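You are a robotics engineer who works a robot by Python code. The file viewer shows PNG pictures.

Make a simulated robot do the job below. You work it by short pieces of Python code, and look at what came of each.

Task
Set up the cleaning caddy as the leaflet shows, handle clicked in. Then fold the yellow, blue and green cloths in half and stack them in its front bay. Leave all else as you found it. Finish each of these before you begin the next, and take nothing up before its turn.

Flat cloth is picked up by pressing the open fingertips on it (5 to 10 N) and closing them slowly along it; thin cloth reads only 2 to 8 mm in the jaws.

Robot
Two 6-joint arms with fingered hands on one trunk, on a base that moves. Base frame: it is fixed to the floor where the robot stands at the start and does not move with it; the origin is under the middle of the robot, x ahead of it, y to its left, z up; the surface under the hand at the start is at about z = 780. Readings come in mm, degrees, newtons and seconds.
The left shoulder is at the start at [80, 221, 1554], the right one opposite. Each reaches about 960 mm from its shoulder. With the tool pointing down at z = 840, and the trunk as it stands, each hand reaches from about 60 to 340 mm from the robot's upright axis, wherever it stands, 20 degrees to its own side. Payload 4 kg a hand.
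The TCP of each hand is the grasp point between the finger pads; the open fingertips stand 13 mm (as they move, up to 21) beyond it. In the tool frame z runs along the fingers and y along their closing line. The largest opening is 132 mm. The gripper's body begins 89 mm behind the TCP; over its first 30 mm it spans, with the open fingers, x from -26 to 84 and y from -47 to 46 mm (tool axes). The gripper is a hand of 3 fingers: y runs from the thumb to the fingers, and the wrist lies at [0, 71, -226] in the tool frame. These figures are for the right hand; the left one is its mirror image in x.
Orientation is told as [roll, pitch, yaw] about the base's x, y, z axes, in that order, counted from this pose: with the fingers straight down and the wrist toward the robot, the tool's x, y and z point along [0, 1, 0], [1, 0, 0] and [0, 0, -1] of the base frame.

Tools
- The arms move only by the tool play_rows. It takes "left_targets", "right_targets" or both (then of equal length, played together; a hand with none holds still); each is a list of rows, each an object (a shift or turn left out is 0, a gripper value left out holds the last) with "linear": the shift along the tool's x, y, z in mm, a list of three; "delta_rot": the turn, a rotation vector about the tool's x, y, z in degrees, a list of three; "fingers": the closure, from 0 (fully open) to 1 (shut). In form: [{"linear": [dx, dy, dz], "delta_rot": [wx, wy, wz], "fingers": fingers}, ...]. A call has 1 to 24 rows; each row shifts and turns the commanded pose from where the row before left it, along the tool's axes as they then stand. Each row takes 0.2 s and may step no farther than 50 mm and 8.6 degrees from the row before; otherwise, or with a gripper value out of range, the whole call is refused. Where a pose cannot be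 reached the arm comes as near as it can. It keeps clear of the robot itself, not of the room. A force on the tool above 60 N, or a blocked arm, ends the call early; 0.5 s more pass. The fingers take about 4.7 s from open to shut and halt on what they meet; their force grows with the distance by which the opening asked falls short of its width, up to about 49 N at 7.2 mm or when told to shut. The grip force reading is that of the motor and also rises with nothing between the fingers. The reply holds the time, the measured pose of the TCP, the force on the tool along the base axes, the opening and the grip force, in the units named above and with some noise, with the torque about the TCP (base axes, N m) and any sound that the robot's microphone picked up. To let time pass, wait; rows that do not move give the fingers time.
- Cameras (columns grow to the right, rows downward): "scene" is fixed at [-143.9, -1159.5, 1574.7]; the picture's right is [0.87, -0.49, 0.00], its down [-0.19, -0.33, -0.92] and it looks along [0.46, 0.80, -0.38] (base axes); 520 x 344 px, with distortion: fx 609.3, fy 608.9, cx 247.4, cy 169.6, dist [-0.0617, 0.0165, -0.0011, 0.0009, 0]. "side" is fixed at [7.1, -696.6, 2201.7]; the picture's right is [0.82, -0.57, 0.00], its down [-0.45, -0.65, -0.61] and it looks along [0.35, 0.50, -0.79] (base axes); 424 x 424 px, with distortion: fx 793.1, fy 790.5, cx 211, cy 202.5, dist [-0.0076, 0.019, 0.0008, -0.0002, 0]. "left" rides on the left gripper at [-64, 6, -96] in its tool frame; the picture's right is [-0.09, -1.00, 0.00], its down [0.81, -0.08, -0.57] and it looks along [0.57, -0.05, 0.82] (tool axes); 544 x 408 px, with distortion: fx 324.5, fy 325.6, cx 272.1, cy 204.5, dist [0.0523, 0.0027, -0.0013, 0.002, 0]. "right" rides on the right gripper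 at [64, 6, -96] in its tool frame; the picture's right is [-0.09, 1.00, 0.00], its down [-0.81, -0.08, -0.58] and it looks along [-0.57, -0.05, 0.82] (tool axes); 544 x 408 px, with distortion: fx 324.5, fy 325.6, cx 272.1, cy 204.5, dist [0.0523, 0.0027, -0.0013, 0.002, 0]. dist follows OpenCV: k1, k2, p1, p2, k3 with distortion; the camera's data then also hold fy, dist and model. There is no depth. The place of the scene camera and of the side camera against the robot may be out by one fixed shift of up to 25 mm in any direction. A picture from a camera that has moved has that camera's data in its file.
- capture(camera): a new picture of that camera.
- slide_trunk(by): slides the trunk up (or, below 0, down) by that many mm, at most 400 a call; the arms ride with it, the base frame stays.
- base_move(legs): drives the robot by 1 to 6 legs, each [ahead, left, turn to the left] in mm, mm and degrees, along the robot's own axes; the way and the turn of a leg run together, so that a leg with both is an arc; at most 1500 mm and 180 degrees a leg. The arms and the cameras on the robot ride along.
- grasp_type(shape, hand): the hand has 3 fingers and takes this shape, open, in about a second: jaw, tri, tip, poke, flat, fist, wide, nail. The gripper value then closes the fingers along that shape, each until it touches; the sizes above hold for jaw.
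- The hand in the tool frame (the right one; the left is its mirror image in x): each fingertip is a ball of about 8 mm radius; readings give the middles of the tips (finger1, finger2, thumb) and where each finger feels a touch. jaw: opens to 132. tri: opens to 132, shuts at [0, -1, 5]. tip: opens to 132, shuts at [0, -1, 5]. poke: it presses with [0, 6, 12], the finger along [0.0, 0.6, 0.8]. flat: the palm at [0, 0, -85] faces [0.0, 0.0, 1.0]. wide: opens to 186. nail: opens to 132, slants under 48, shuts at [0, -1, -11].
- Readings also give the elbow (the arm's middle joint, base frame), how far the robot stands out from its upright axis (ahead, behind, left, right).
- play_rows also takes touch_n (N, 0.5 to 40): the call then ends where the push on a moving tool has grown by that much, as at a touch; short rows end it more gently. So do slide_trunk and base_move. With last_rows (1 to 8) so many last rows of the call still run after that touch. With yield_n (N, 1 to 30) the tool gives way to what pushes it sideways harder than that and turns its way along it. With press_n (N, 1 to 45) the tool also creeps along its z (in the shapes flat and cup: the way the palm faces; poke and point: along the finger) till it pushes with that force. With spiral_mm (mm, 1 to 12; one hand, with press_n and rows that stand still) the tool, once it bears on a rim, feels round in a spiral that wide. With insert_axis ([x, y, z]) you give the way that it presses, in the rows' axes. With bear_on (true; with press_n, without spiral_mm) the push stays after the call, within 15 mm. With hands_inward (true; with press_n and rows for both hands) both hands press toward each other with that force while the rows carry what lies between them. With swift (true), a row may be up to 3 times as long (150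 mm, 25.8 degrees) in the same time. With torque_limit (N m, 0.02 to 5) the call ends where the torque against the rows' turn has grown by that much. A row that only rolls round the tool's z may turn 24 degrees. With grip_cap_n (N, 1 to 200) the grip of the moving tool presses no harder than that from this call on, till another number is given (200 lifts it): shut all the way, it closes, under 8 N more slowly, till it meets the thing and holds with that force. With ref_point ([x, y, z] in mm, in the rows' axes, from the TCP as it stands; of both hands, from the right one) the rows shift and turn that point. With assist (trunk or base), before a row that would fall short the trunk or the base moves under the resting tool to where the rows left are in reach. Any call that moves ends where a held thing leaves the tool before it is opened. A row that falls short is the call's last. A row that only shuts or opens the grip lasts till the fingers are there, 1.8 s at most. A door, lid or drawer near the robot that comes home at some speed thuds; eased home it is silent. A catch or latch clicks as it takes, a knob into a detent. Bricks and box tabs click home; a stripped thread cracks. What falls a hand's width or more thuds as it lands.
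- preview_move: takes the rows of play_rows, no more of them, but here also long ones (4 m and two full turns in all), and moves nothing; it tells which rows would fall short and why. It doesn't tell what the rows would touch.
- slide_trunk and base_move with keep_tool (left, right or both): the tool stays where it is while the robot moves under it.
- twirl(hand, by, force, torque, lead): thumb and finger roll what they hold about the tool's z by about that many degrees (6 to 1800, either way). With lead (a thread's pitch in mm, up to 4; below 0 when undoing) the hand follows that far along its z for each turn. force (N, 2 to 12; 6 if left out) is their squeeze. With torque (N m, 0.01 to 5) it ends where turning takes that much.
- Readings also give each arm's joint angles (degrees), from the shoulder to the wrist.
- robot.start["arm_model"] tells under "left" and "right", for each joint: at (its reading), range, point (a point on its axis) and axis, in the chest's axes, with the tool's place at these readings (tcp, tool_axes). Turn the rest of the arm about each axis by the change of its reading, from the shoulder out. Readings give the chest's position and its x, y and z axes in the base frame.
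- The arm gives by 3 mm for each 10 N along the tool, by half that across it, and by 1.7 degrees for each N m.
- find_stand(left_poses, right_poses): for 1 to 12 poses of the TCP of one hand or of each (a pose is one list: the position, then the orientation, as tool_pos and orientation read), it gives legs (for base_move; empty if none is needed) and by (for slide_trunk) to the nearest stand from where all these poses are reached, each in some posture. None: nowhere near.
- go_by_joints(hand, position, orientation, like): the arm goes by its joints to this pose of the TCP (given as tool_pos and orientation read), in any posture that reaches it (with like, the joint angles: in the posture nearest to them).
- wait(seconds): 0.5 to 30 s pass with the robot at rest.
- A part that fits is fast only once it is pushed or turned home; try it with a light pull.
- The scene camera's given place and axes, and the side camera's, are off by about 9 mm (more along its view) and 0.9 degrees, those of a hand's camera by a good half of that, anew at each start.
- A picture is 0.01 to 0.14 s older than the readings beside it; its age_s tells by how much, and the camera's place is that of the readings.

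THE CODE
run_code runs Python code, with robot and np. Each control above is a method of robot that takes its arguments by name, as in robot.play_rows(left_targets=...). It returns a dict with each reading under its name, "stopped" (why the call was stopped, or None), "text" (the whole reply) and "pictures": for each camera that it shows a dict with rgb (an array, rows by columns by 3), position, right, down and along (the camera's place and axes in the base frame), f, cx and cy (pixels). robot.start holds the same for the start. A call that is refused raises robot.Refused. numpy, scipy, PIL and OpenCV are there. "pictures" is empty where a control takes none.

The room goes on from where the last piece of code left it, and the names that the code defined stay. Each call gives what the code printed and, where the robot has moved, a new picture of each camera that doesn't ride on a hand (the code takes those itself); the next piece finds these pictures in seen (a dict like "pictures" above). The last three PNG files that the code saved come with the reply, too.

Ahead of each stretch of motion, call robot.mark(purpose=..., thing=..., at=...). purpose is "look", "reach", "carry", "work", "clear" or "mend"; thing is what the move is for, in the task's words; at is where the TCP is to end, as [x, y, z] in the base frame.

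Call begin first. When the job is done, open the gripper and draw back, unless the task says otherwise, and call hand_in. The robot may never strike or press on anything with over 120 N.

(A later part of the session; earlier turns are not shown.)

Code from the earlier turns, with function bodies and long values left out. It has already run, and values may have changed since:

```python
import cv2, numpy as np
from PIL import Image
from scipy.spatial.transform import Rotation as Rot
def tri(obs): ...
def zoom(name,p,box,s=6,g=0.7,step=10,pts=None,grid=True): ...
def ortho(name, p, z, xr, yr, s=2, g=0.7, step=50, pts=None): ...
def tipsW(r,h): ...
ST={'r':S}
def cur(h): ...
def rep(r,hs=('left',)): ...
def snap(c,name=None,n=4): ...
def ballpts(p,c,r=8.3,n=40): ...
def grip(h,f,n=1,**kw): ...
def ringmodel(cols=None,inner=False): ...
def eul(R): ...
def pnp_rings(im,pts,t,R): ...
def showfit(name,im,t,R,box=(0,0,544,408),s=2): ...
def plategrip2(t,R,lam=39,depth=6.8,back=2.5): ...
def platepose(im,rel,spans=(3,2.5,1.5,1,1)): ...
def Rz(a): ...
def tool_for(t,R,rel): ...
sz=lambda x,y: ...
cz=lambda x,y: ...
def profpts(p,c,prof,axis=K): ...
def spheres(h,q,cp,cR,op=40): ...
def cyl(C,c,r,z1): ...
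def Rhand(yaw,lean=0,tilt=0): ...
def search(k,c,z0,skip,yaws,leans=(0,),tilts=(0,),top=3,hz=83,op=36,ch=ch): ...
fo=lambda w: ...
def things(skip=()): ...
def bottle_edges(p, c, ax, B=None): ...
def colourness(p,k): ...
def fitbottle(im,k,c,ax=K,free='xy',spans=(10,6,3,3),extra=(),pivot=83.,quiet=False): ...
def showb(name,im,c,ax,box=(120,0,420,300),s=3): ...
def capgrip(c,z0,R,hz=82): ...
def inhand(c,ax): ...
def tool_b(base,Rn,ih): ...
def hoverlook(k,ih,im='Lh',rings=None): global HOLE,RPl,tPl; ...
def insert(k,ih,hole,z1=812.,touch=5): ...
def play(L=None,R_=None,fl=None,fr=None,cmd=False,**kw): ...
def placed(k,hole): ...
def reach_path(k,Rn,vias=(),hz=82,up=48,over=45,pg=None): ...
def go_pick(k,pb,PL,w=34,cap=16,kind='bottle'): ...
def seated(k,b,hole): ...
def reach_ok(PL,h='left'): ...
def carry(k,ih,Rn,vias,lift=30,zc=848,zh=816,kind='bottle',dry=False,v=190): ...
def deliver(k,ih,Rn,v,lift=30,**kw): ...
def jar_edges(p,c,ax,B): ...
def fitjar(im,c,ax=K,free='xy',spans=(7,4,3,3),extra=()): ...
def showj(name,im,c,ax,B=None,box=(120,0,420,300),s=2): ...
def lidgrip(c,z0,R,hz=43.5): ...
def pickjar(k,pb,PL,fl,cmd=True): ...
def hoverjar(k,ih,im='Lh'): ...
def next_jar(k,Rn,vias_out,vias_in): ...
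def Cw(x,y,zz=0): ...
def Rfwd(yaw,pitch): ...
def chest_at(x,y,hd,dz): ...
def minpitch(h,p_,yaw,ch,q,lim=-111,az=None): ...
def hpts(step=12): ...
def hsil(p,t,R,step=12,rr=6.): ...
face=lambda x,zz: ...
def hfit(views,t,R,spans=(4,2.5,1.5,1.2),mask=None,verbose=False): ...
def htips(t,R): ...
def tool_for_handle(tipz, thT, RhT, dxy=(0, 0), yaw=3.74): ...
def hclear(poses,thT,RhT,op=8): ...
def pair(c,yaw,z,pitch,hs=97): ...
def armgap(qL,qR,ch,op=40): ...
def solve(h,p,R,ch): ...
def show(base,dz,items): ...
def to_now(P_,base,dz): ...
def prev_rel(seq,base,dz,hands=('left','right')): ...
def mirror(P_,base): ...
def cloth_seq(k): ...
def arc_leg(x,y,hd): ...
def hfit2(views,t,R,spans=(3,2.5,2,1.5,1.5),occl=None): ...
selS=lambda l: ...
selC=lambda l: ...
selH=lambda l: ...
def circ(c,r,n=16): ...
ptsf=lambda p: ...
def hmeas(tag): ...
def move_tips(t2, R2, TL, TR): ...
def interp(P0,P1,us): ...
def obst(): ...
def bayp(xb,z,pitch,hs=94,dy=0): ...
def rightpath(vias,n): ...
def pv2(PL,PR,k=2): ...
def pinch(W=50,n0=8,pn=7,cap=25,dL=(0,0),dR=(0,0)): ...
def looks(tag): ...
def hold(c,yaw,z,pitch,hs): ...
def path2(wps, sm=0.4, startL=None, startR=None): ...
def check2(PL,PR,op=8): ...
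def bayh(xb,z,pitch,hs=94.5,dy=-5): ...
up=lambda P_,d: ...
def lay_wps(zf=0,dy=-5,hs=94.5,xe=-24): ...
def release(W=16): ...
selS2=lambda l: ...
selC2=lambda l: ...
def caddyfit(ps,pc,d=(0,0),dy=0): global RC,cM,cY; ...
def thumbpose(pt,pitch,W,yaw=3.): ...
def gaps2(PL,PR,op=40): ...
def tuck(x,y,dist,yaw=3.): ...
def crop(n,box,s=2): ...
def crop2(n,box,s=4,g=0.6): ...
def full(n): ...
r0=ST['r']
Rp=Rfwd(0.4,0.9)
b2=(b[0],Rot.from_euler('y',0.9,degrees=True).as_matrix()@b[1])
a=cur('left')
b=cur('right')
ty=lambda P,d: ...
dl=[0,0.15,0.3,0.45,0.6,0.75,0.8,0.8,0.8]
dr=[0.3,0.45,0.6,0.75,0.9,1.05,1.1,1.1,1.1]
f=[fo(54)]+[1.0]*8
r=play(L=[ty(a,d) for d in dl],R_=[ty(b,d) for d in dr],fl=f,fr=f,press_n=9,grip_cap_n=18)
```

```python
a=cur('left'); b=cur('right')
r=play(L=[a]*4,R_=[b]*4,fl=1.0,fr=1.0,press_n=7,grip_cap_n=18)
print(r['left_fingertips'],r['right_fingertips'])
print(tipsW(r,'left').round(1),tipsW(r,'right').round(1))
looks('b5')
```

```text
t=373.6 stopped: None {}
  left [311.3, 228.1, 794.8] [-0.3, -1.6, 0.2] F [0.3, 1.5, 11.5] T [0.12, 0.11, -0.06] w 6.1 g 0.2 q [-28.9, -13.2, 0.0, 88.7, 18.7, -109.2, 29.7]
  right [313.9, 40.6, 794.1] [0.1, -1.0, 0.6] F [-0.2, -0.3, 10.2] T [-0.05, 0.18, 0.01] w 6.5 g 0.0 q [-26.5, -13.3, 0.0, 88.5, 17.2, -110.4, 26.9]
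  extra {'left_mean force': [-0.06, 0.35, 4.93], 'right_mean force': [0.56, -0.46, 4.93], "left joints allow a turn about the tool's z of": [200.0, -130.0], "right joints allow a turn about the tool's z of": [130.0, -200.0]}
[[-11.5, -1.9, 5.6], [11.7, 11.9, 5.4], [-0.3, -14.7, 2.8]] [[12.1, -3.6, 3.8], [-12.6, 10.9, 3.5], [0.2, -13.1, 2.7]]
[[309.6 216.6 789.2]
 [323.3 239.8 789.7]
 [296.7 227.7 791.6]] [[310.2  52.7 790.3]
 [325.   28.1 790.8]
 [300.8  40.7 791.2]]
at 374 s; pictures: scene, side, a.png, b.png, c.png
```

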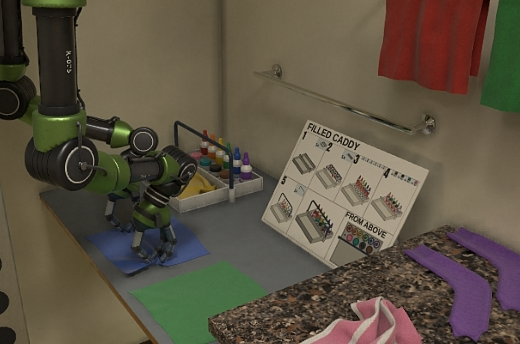

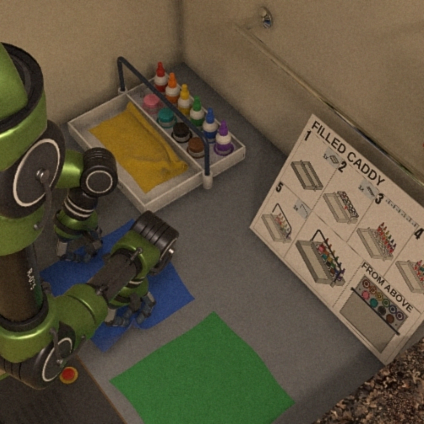

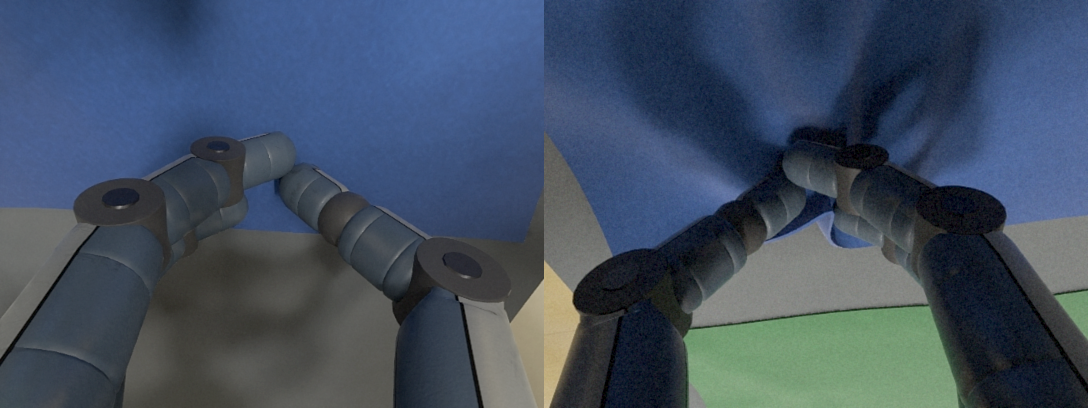

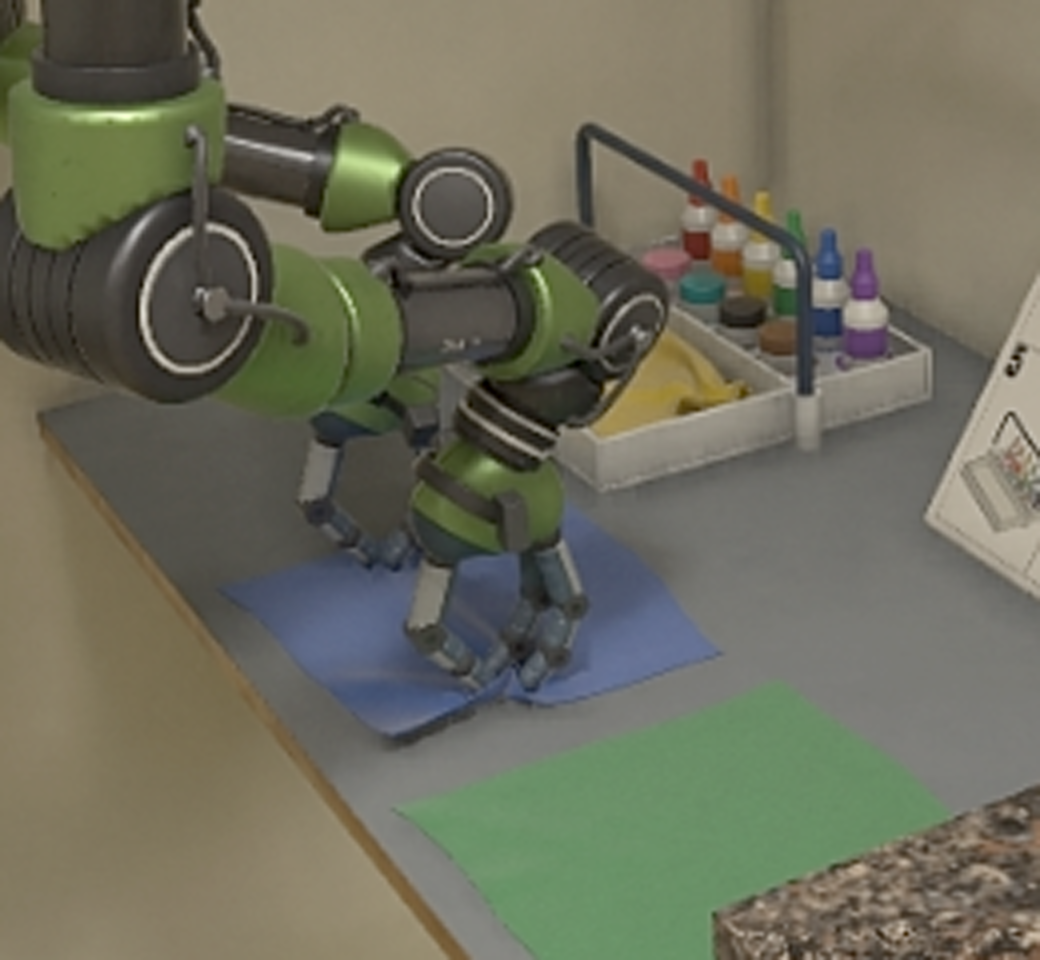

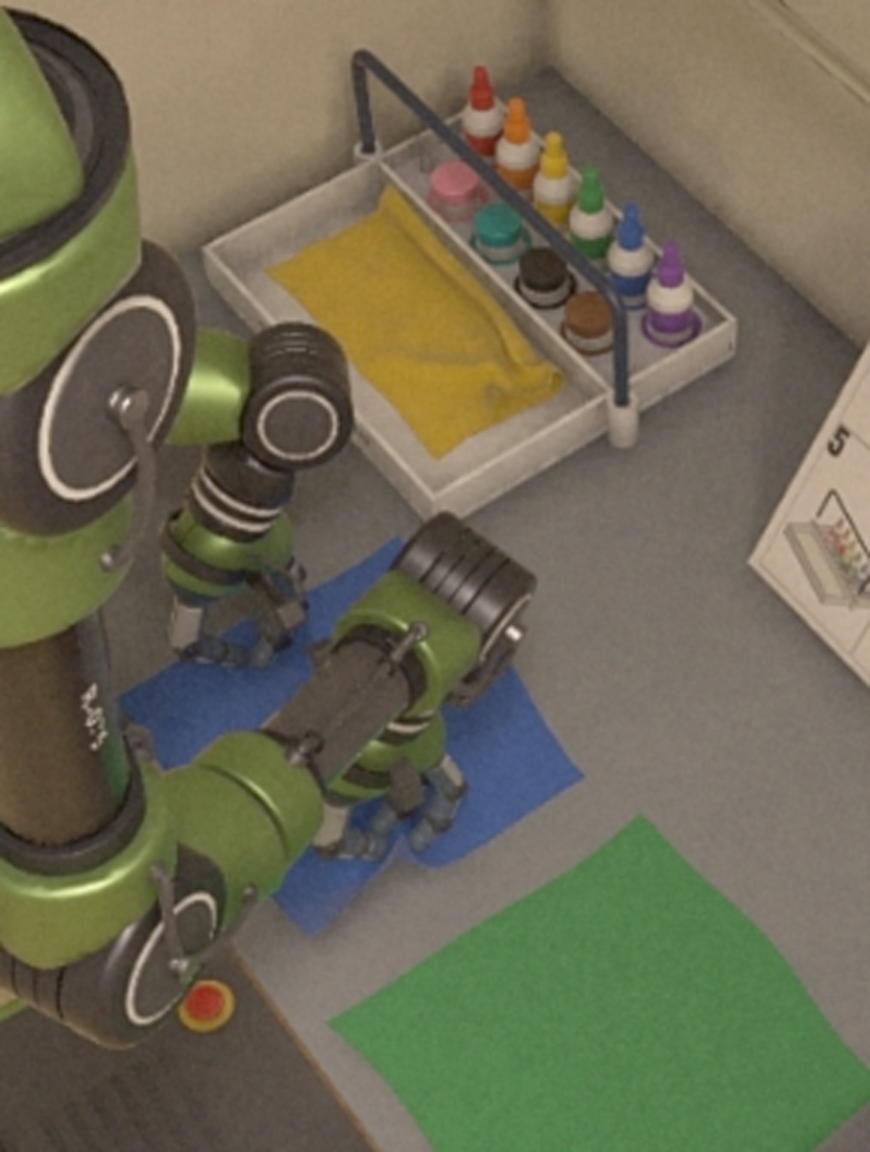

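```python
b=cur('right')
r=play(R_=[b]*4,fr=1.0,press_n=7,grip_cap_n=18)
rep(r,('left',))
print(r['left_fingertips'],r['right_fingertips'])
print(tipsW(r,'left').round(1),tipsW(r,'right').round(1))
looks('b6')
```

```text
t=374.6 stopped: None {}
  right [313.9, 40.1, 794.2] [0.1, -1.0, 0.6] F [-0.4, 0.8, 1.7] T [-0.03, 0.04, 0.03] w 0.0 g 17.7 q [-26.4, -13.4, 0.0, 88.8, 17.2, -110.5, 26.8]
  extra {'left_mean force': [0.02, 0.71, 8.22], 'right_mean force': [-0.94, 0.6, 7.57], "right joints allow a turn about the tool's z of": [130.0, -200.0]}
t=374.6 stopped: None {}
  left [311.4, 227.8, 792.6] [-0.4, -1.6, 0.2] F [-0.1, 0.5, 5.1] T [-0.01, -0.04, 0.01] w 0.6 g 17.9 q [-28.9, -13.2, 0.0, 88.5, 18.8, -108.9, 29.5]
  extra {'left_mean force': [0.02, 0.71, 8.22], 'right_mean force': [-0.94, 0.6, 7.57], "right joints allow a turn about the tool's z of": [130.0, -200.0]}
[[-12.0, -4.6, 3.2], [12.4, 1.1, 1.2], [0.2, -7.7, 0.9]] [[12.2, -4.0, 3.2], [-12.0, 4.8, 3.9], [0.3, -7.8, 1.6]]
[[306.9 215.8 789.4]
 [312.5 240.2 791.3]
 [303.7 228.  791.5]] [[309.8  52.3 791. ]
 [318.9  28.2 790.4]
 [306.1  40.3 792.5]]
at 375 s; pictures: scene, side, a.png, b.png, c.png
```

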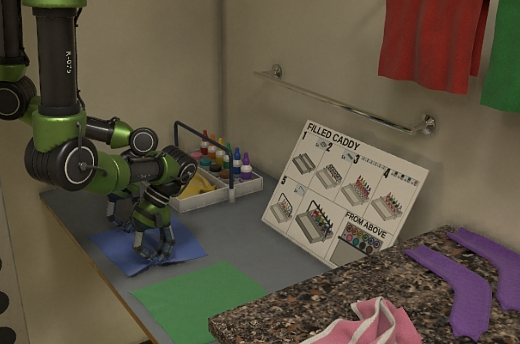

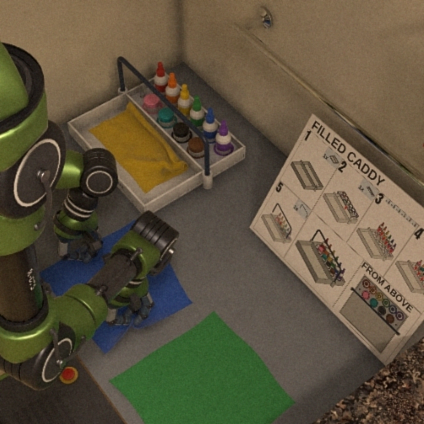

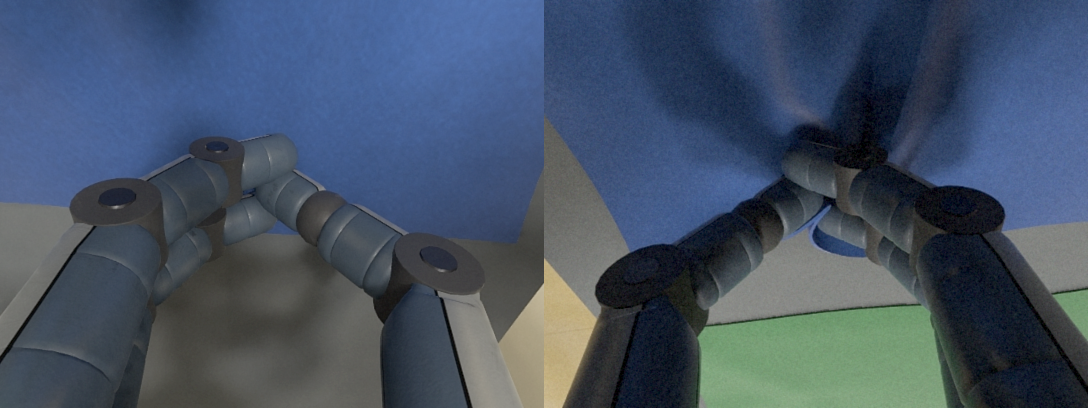

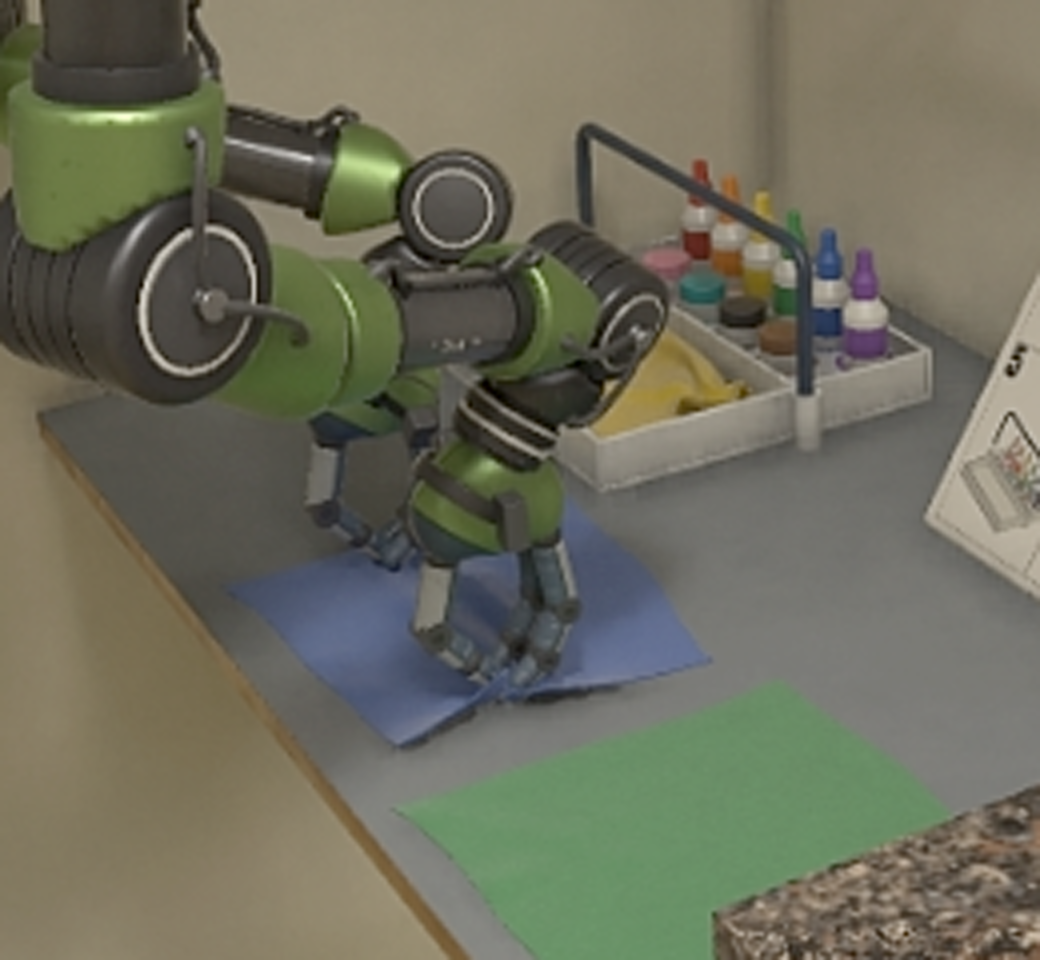

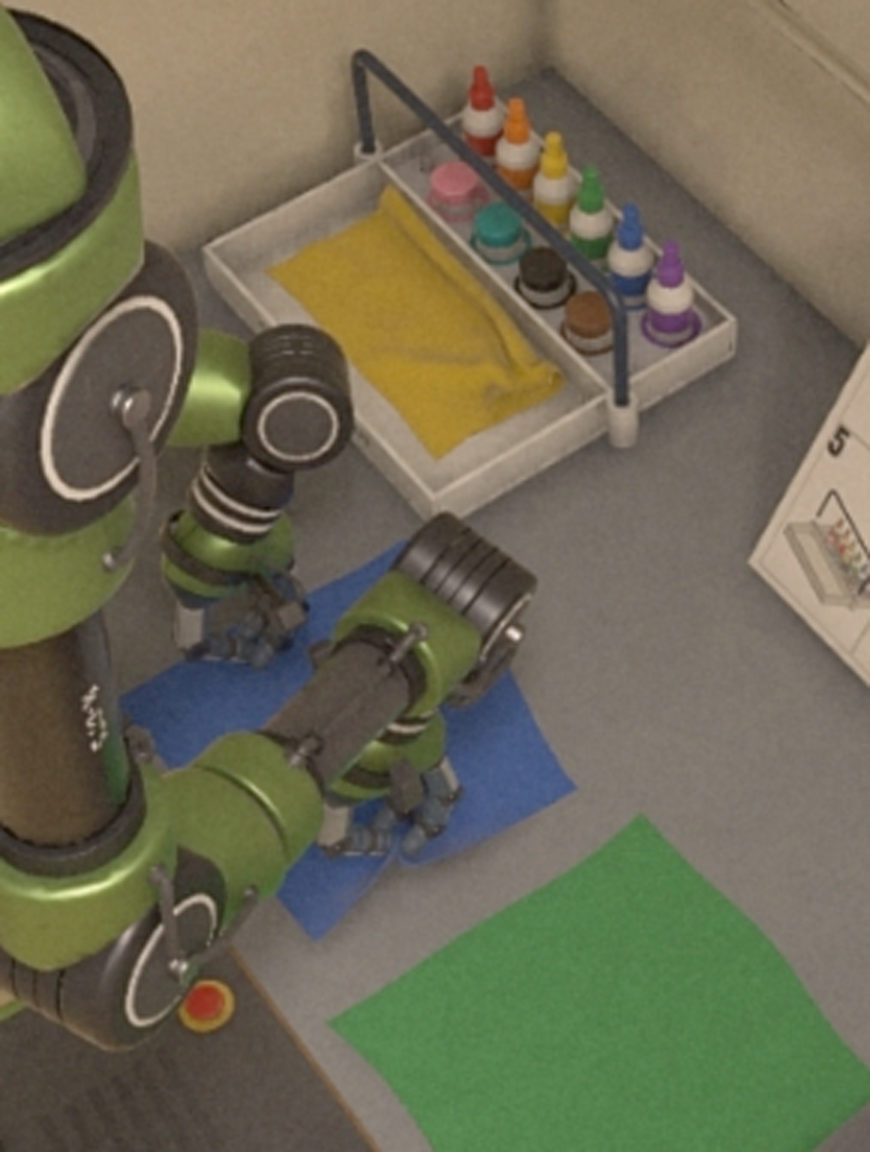

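```python
robot.mark(purpose='mend',thing='blue cloth',at=[314,40,839])
a=cur('left'); b=cur('right'); Rp=Rfwd(0.4,1.0)
n=11
PL=[(np.array([311.4+2*min(1,i/6),226,a[0][2]+min(14,5*(i+1))]),Rp) for i in range(n)]
zs=np.array([3,8,14,21,28,35,40,44,45,45,45])
PR=[(b[0]+[0,0,z],b[1]) for z in zs]
if pv2(PL,PR,k=1):
    r=play(L=PL,R_=PR,fl=[1.0]+[fo(58)]*(n-1))
    print(r['left_fingertips'],r['right_fingertips'])
    looks('b7')
```

```text
preview: ['right hand would fall short: row 7 (row 7: joint 5 at its end (1 is at the shoulder); short by 6.0 mm and 0.0 degrees; the last pose is in reach with the trunk moved by 50.0 mm; with assist the robot looks for a place from which the rows are in reach)']
at 375 s; pictures: scene, side
```

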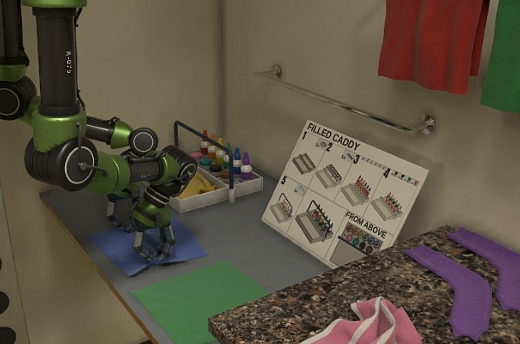

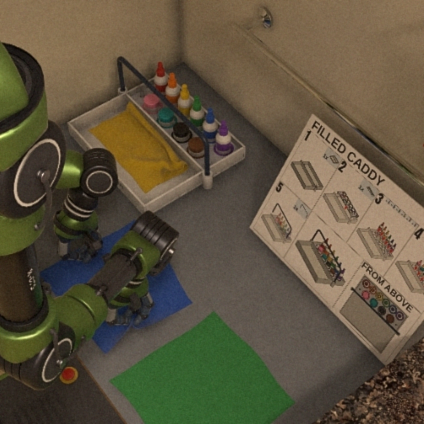

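```python
PR=[ty((b[0]+[0,0,z],b[1]),z/45*7) for z in zs]
if pv2(PL,PR,k=1):
    r=play(L=PL,R_=PR,fl=[1.0]+[fo(58)]*(n-1))
    print(r['left_fingertips'],r['right_fingertips'])
    looks('b7')
```

```text
preview: ['every row is in reach']
t=377.0 stopped: None {}
  left [313.1, 226.2, 805.1] [-0.2, -1.1, 0.2] F [0.0, -0.3, -0.7] T [0.05, 0.03, -0.01] w 57.1 g 0.1 q [-29.0, -13.2, 0.0, 90.6, 19.2, -111.3, 30.5]
  right [313.7, 40.1, 837.8] [0.2, -7.9, 0.3] F [0.0, 0.5, -0.8] T [-0.05, 0.01, 0.01] w 0.0 g 17.8 q [-29.2, -19.4, 0.0, 102.2, 16.2, -110.7, 31.0]
  extra {'left_mean force': [0.01, -0.37, -0.58], 'right_mean force': [0.22, 0.54, -0.72], "left joints allow a turn about the tool's z of": [20.0, -130.0], "right joints allow a turn about the tool's z of": [120.0, -20.0]}
[[-12.0, 37.0, 5.9], [12.4, 36.7, 4.8], [0.0, -38.0, 4.3]] [[12.2, -4.0, 3.2], [-12.0, 4.8, 3.9], [-0.3, -7.3, 1.8]]
at 377 s; pictures: scene, side, a.png, b.png, c.png
```

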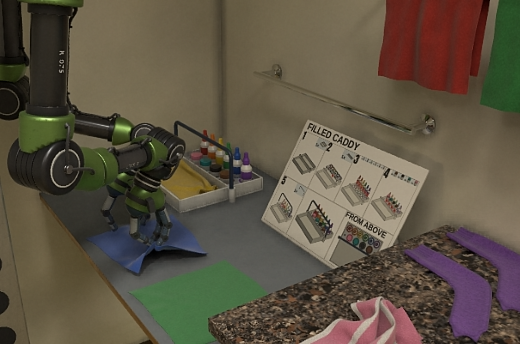

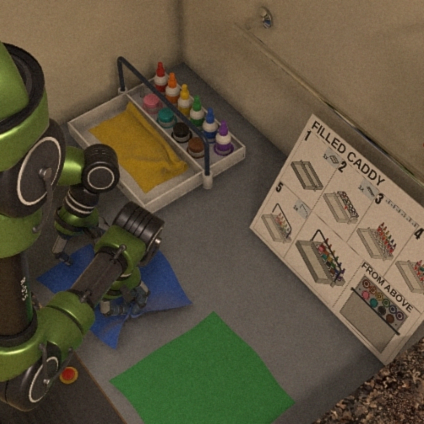

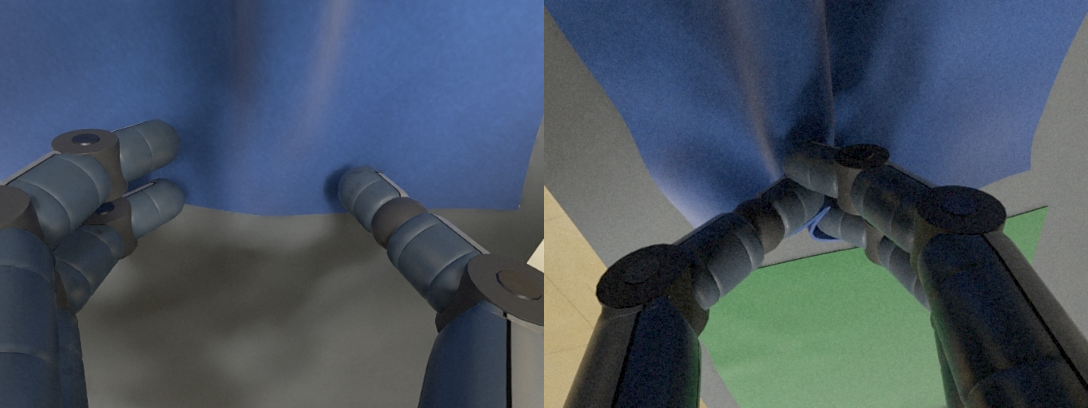

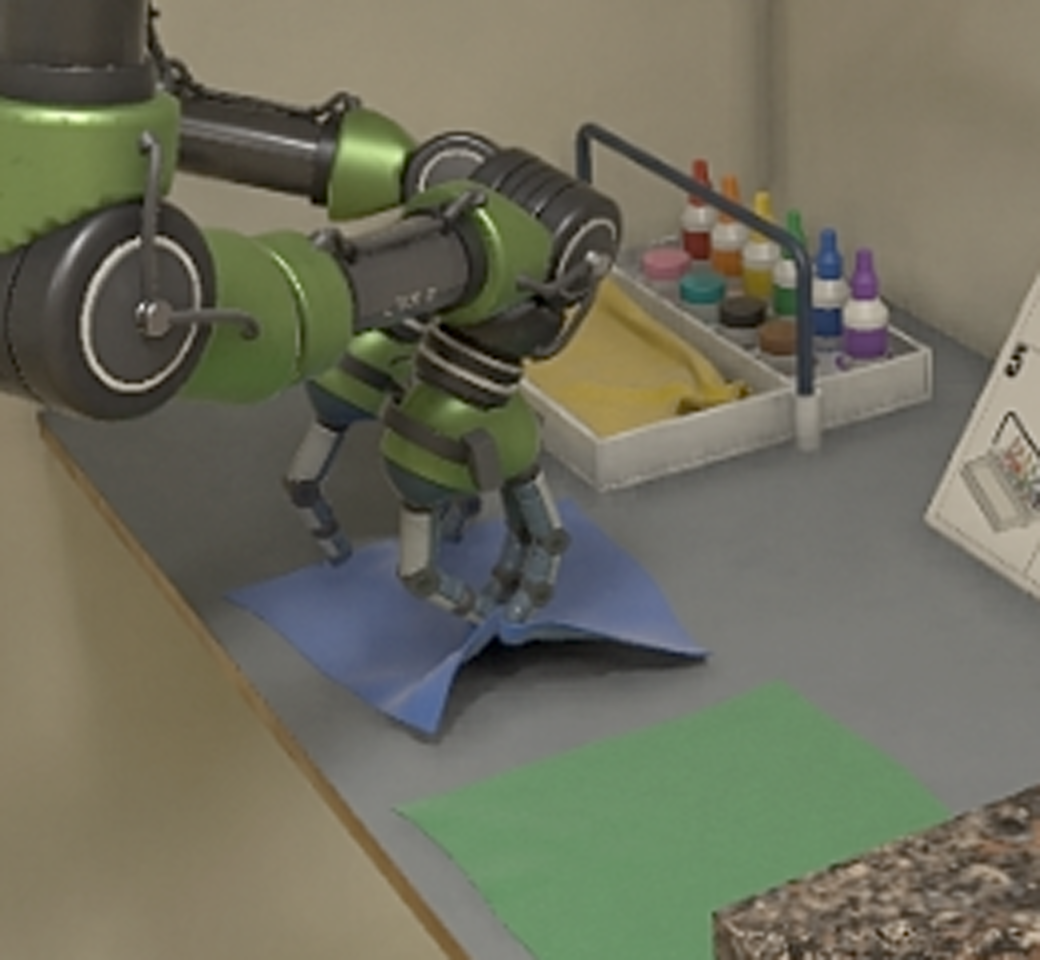

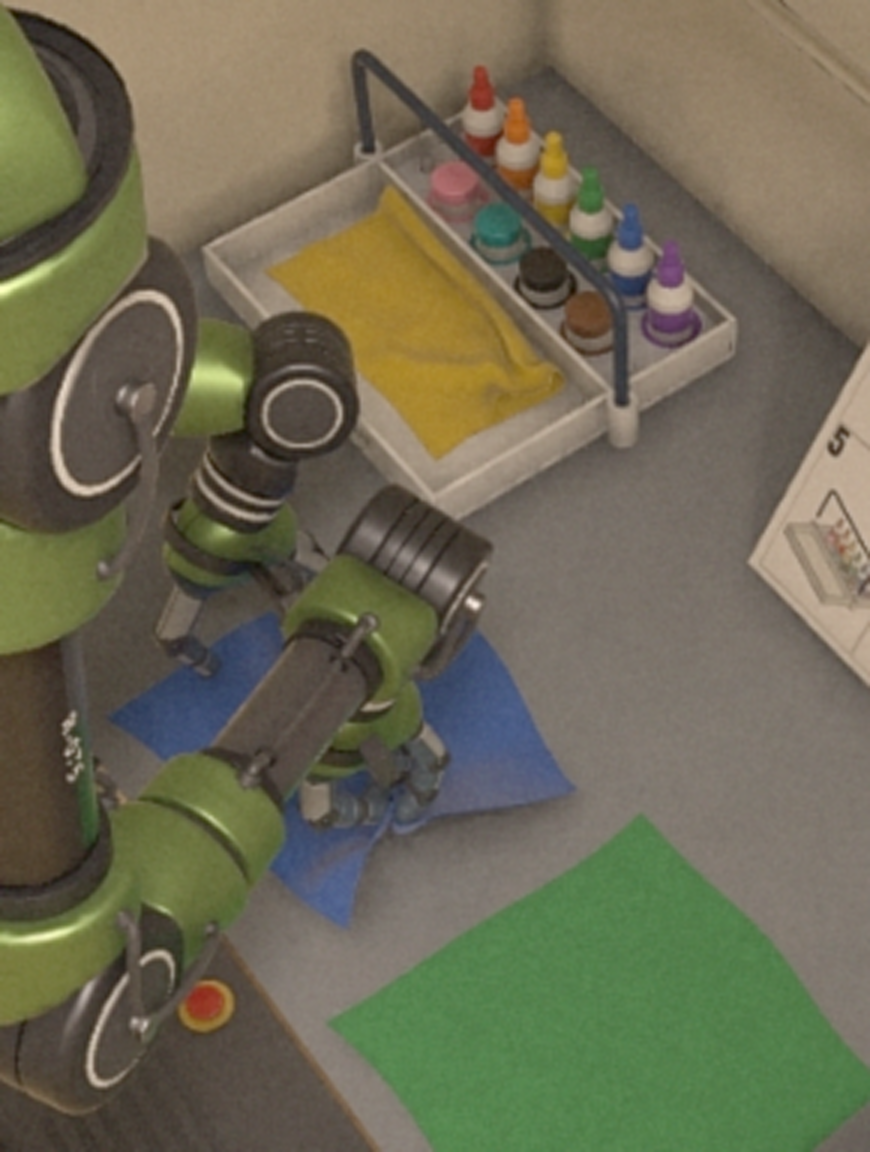

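```python
pl=snap('left','Lb7',4); pc=snap('scene','sceneb7',4); ps=snap('side','sideb7',4); pr=snap('right','Rb7',4)
tl=tipsW(ST['r'],'left')
ortho('a.png',pl,783,(180,480),(100,290),s=3,step=25,pts=tl)
i0=ortho(None,pc,782,(170,500),(-30,300),s=2); i1=ortho(None,ps,782,(170,500),(-30,300),s=2)
Image.fromarray(np.hstack([i0,i1])).save('b.png')
zoom('c.png',pc,(80,205,215,285),s=9)
print(tl)
```

```text
[[350.2 214.3 800. ]
 [349.8 238.7 801. ]
 [275.2 226.1 800.1]]
at 377 s; pictures: a.png, b.png, c.png
```

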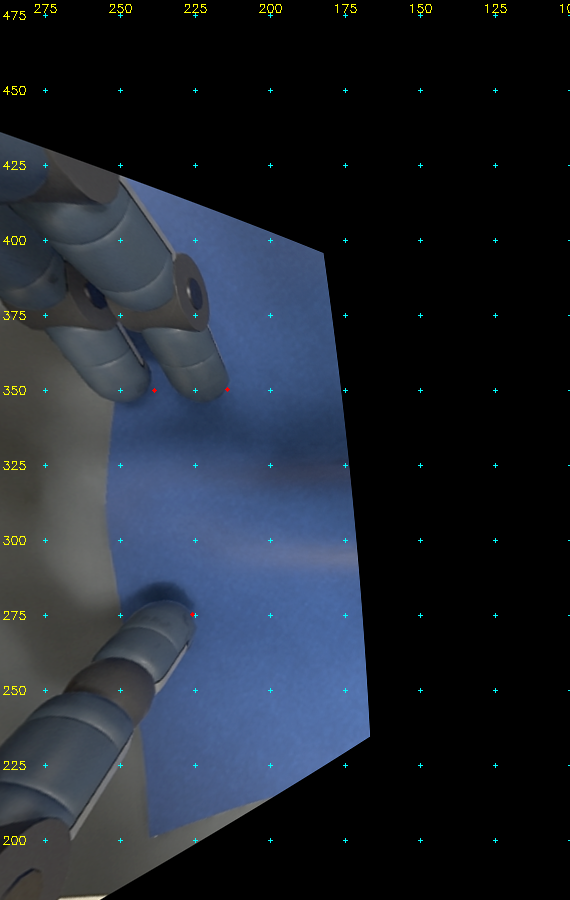

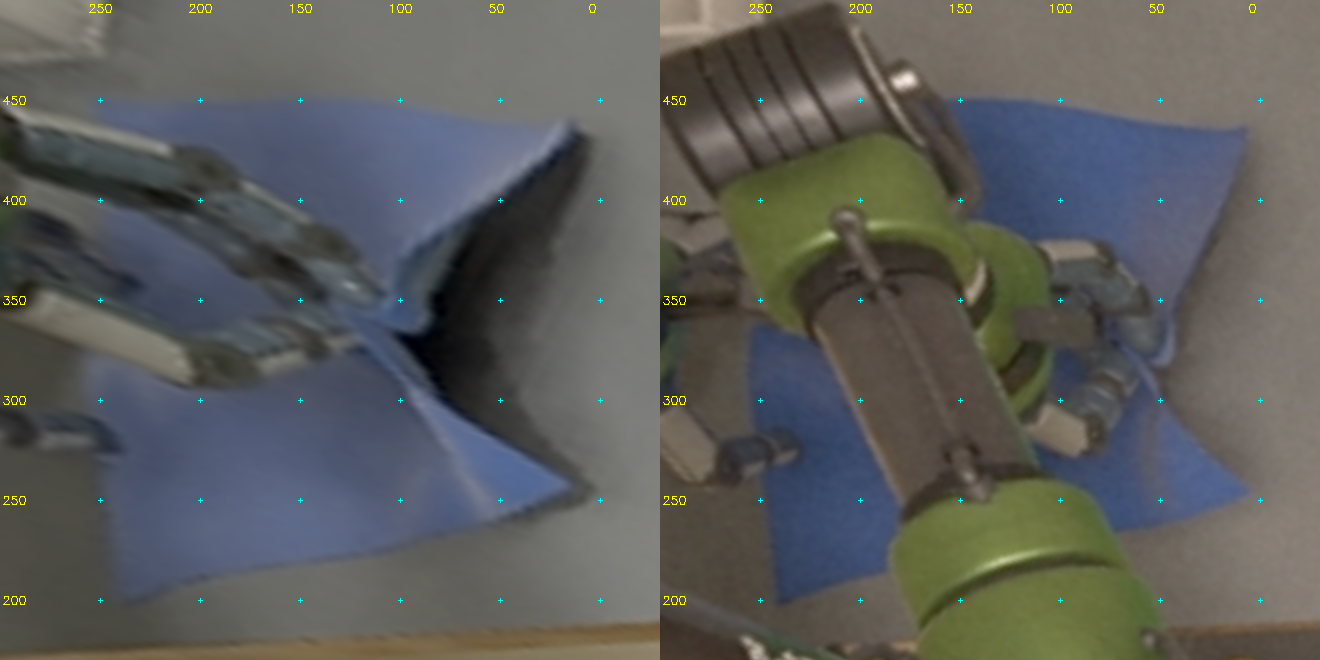

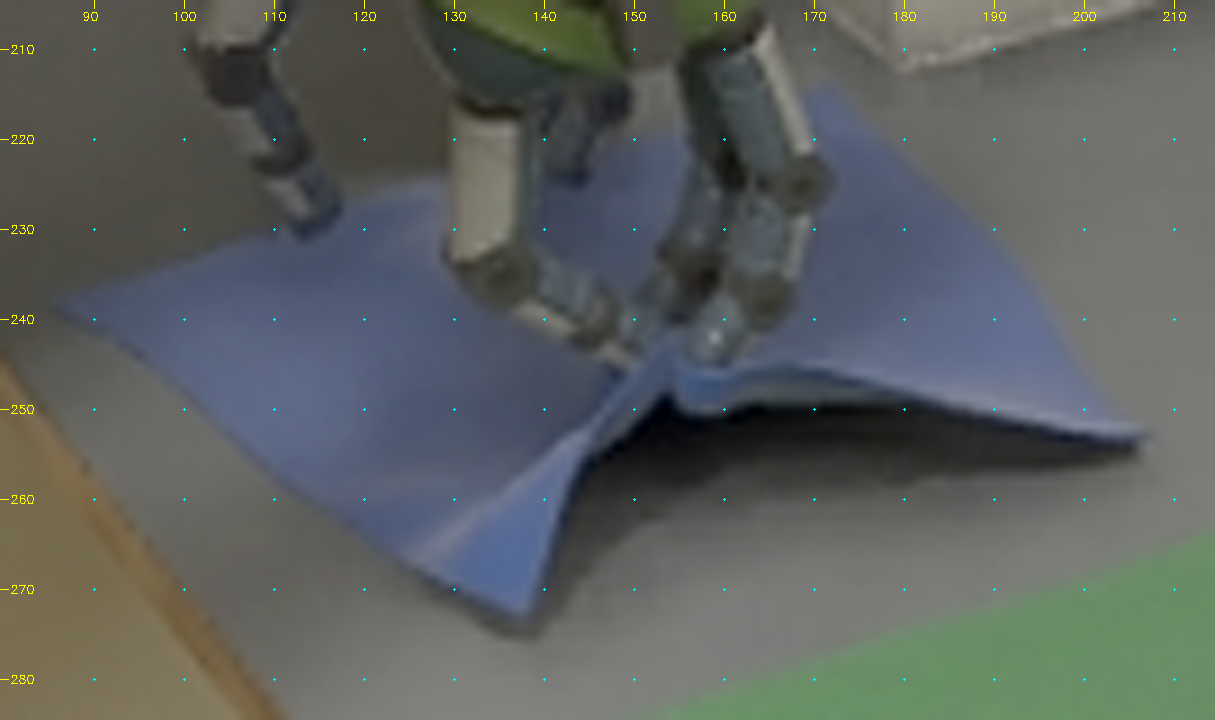

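```python
zoom('a.png',ps,(95,270,205,360),s=11,g=0.6,step=5)
zoom('b.png',pr,(150,120,380,270),s=5,g=0.5)
```

```text
at 377 s; pictures: a.png, b.png
```

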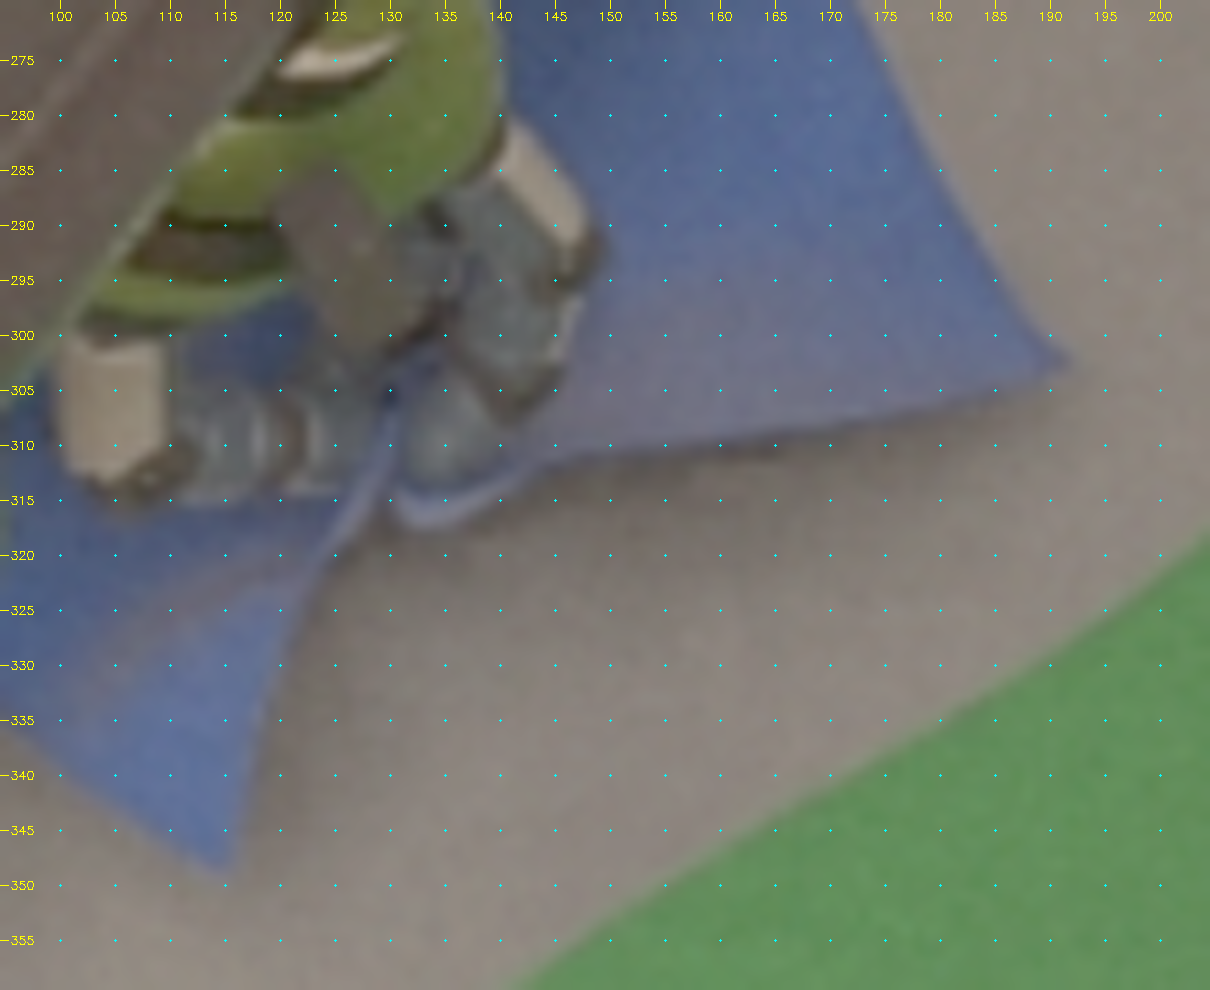

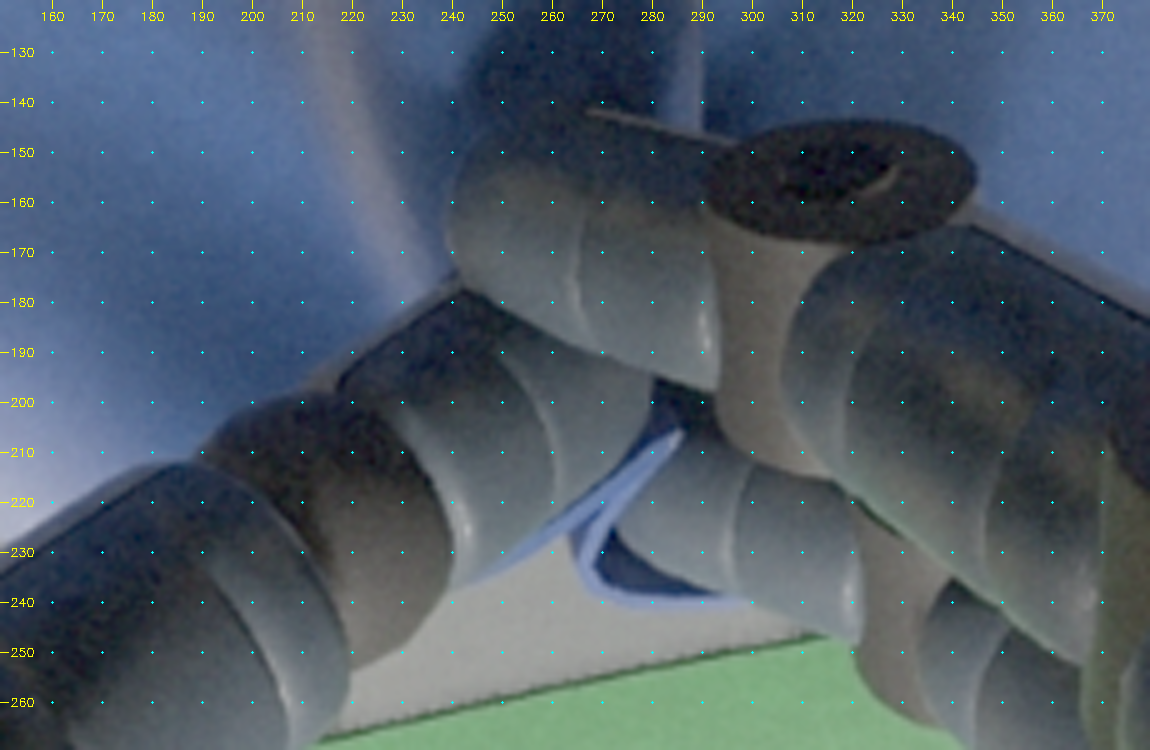

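```python
P={}
P['nc']=tri([(pc,np.array([138,273.5])),(ps,np.array([115.3,349.5]))])
P['nb']=tri([(pc,np.array([145,255.])),(ps,np.array([122.5,323]))])
P['top']=tri([(pc,np.array([153.3,247.5])),(ps,np.array([129.5,313.5])),(pr,np.array([263.,225]))])
P['wrap']=tri([(pc,np.array([156,250.])),(ps,np.array([132,317.5])),(pr,np.array([271.,239]))])
P['f1']=tri([(pc,np.array([167,245.5])),(ps,np.array([146,311.5]))])
P['fc']=tri([(pc,np.array([207.5,252.5])),(ps,np.array([192.3,302.5]))])
for k,v in P.items(): print(k,v[0].round(1),v[1])
L=[np.linalg.norm(P[a_][0]-P[b_][0]) for a_,b_ in zip(list(P)[:-1],list(P)[1:])]; print(np.round(L,1),sum(L))
print(tipsW(ST['r'],'right').round(1))
```

```text
nc [252.5  -0.7 790.6] [0.04, 0.05]
nb [286.7  30.1 814.3] [1.06, 1.27]
top [306.8  27.3 833. ] [1.26, 1.16, 6.05]
wrap [308.5  17.8 830.5] [1.16, 1.53, 7.58]
f1 [335.9  15.7 832.7] [0.17, 0.21]
fc [434.8   2.2 790.4] [0.01, 0.01]
[ 51.8  27.6  10.   27.5 108.4] 225.24378032976597
[[310.1  52.3 834.1]
 [319.1  28.1 834.6]
 [306.7  39.8 835. ]]
at 377 s; pictures: none, as the robot has not moved
```

```python
robot.mark(purpose='reach',thing='blue cloth',at=[308,225,795])
r0=ST['r']; Rp=Rfwd(0.3,1.1)
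a=(np.array([308.0,225,799.5]),Rp)
r=play(L=[(np.array([309.0,225.3,803]),Rp)]+[a]*6,press_n=9,grip_cap_n=18)
rep(r,('right',))
for h in('left',):
    print(h,'dT',np.round(np.array(r[h+'_ft_torque'])-r0[h+'_ft_torque'],2),r[h+'_fingertips'],tipsW(r,h).round(1).tolist())
looks('b8')
```

```text
t=379.1 stopped: None {}
  left [308.4, 225.4, 794.8] [0.4, -0.7, 0.7] F [0.6, 2.6, 9.6] T [0.04, 0.07, 0.03] w 57.4 g 0.1 q [-29.7, -12.8, 0.0, 88.4, 19.5, -109.7, 31.4]
  extra {'left_mean force': [-0.09, 1.51, 9.71], 'right_mean force': [0.15, 0.58, -0.64], "left joints allow a turn about the tool's z of": [210.0, -130.0]}
t=379.1 stopped: None {}
  right [313.4, 40.2, 837.8] [0.2, -7.9, 0.3] F [0.2, 0.6, -1.0] T [-0.06, 0.06, 0.0] w 0.0 g 18.4 q [-29.2, -19.3, 0.0, 102.2, 16.2, -110.7, 31.0]
  extra {'left_mean force': [-0.09, 1.51, 9.71], 'right_mean force': [0.15, 0.58, -0.64], "left joints allow a turn about the tool's z of": [210.0, -130.0]}
left dT [-0.  0.  0.] [[-12.0, 36.3, 4.9], [12.4, 36.7, 4.8], [0.0, -38.0, 4.3]] [[344.9, 213.9, 790.3], [345.0, 238.3, 790.5], [270.5, 225.0, 790.0]]
at 379 s; pictures: scene, side, a.png, b.png, c.png
```

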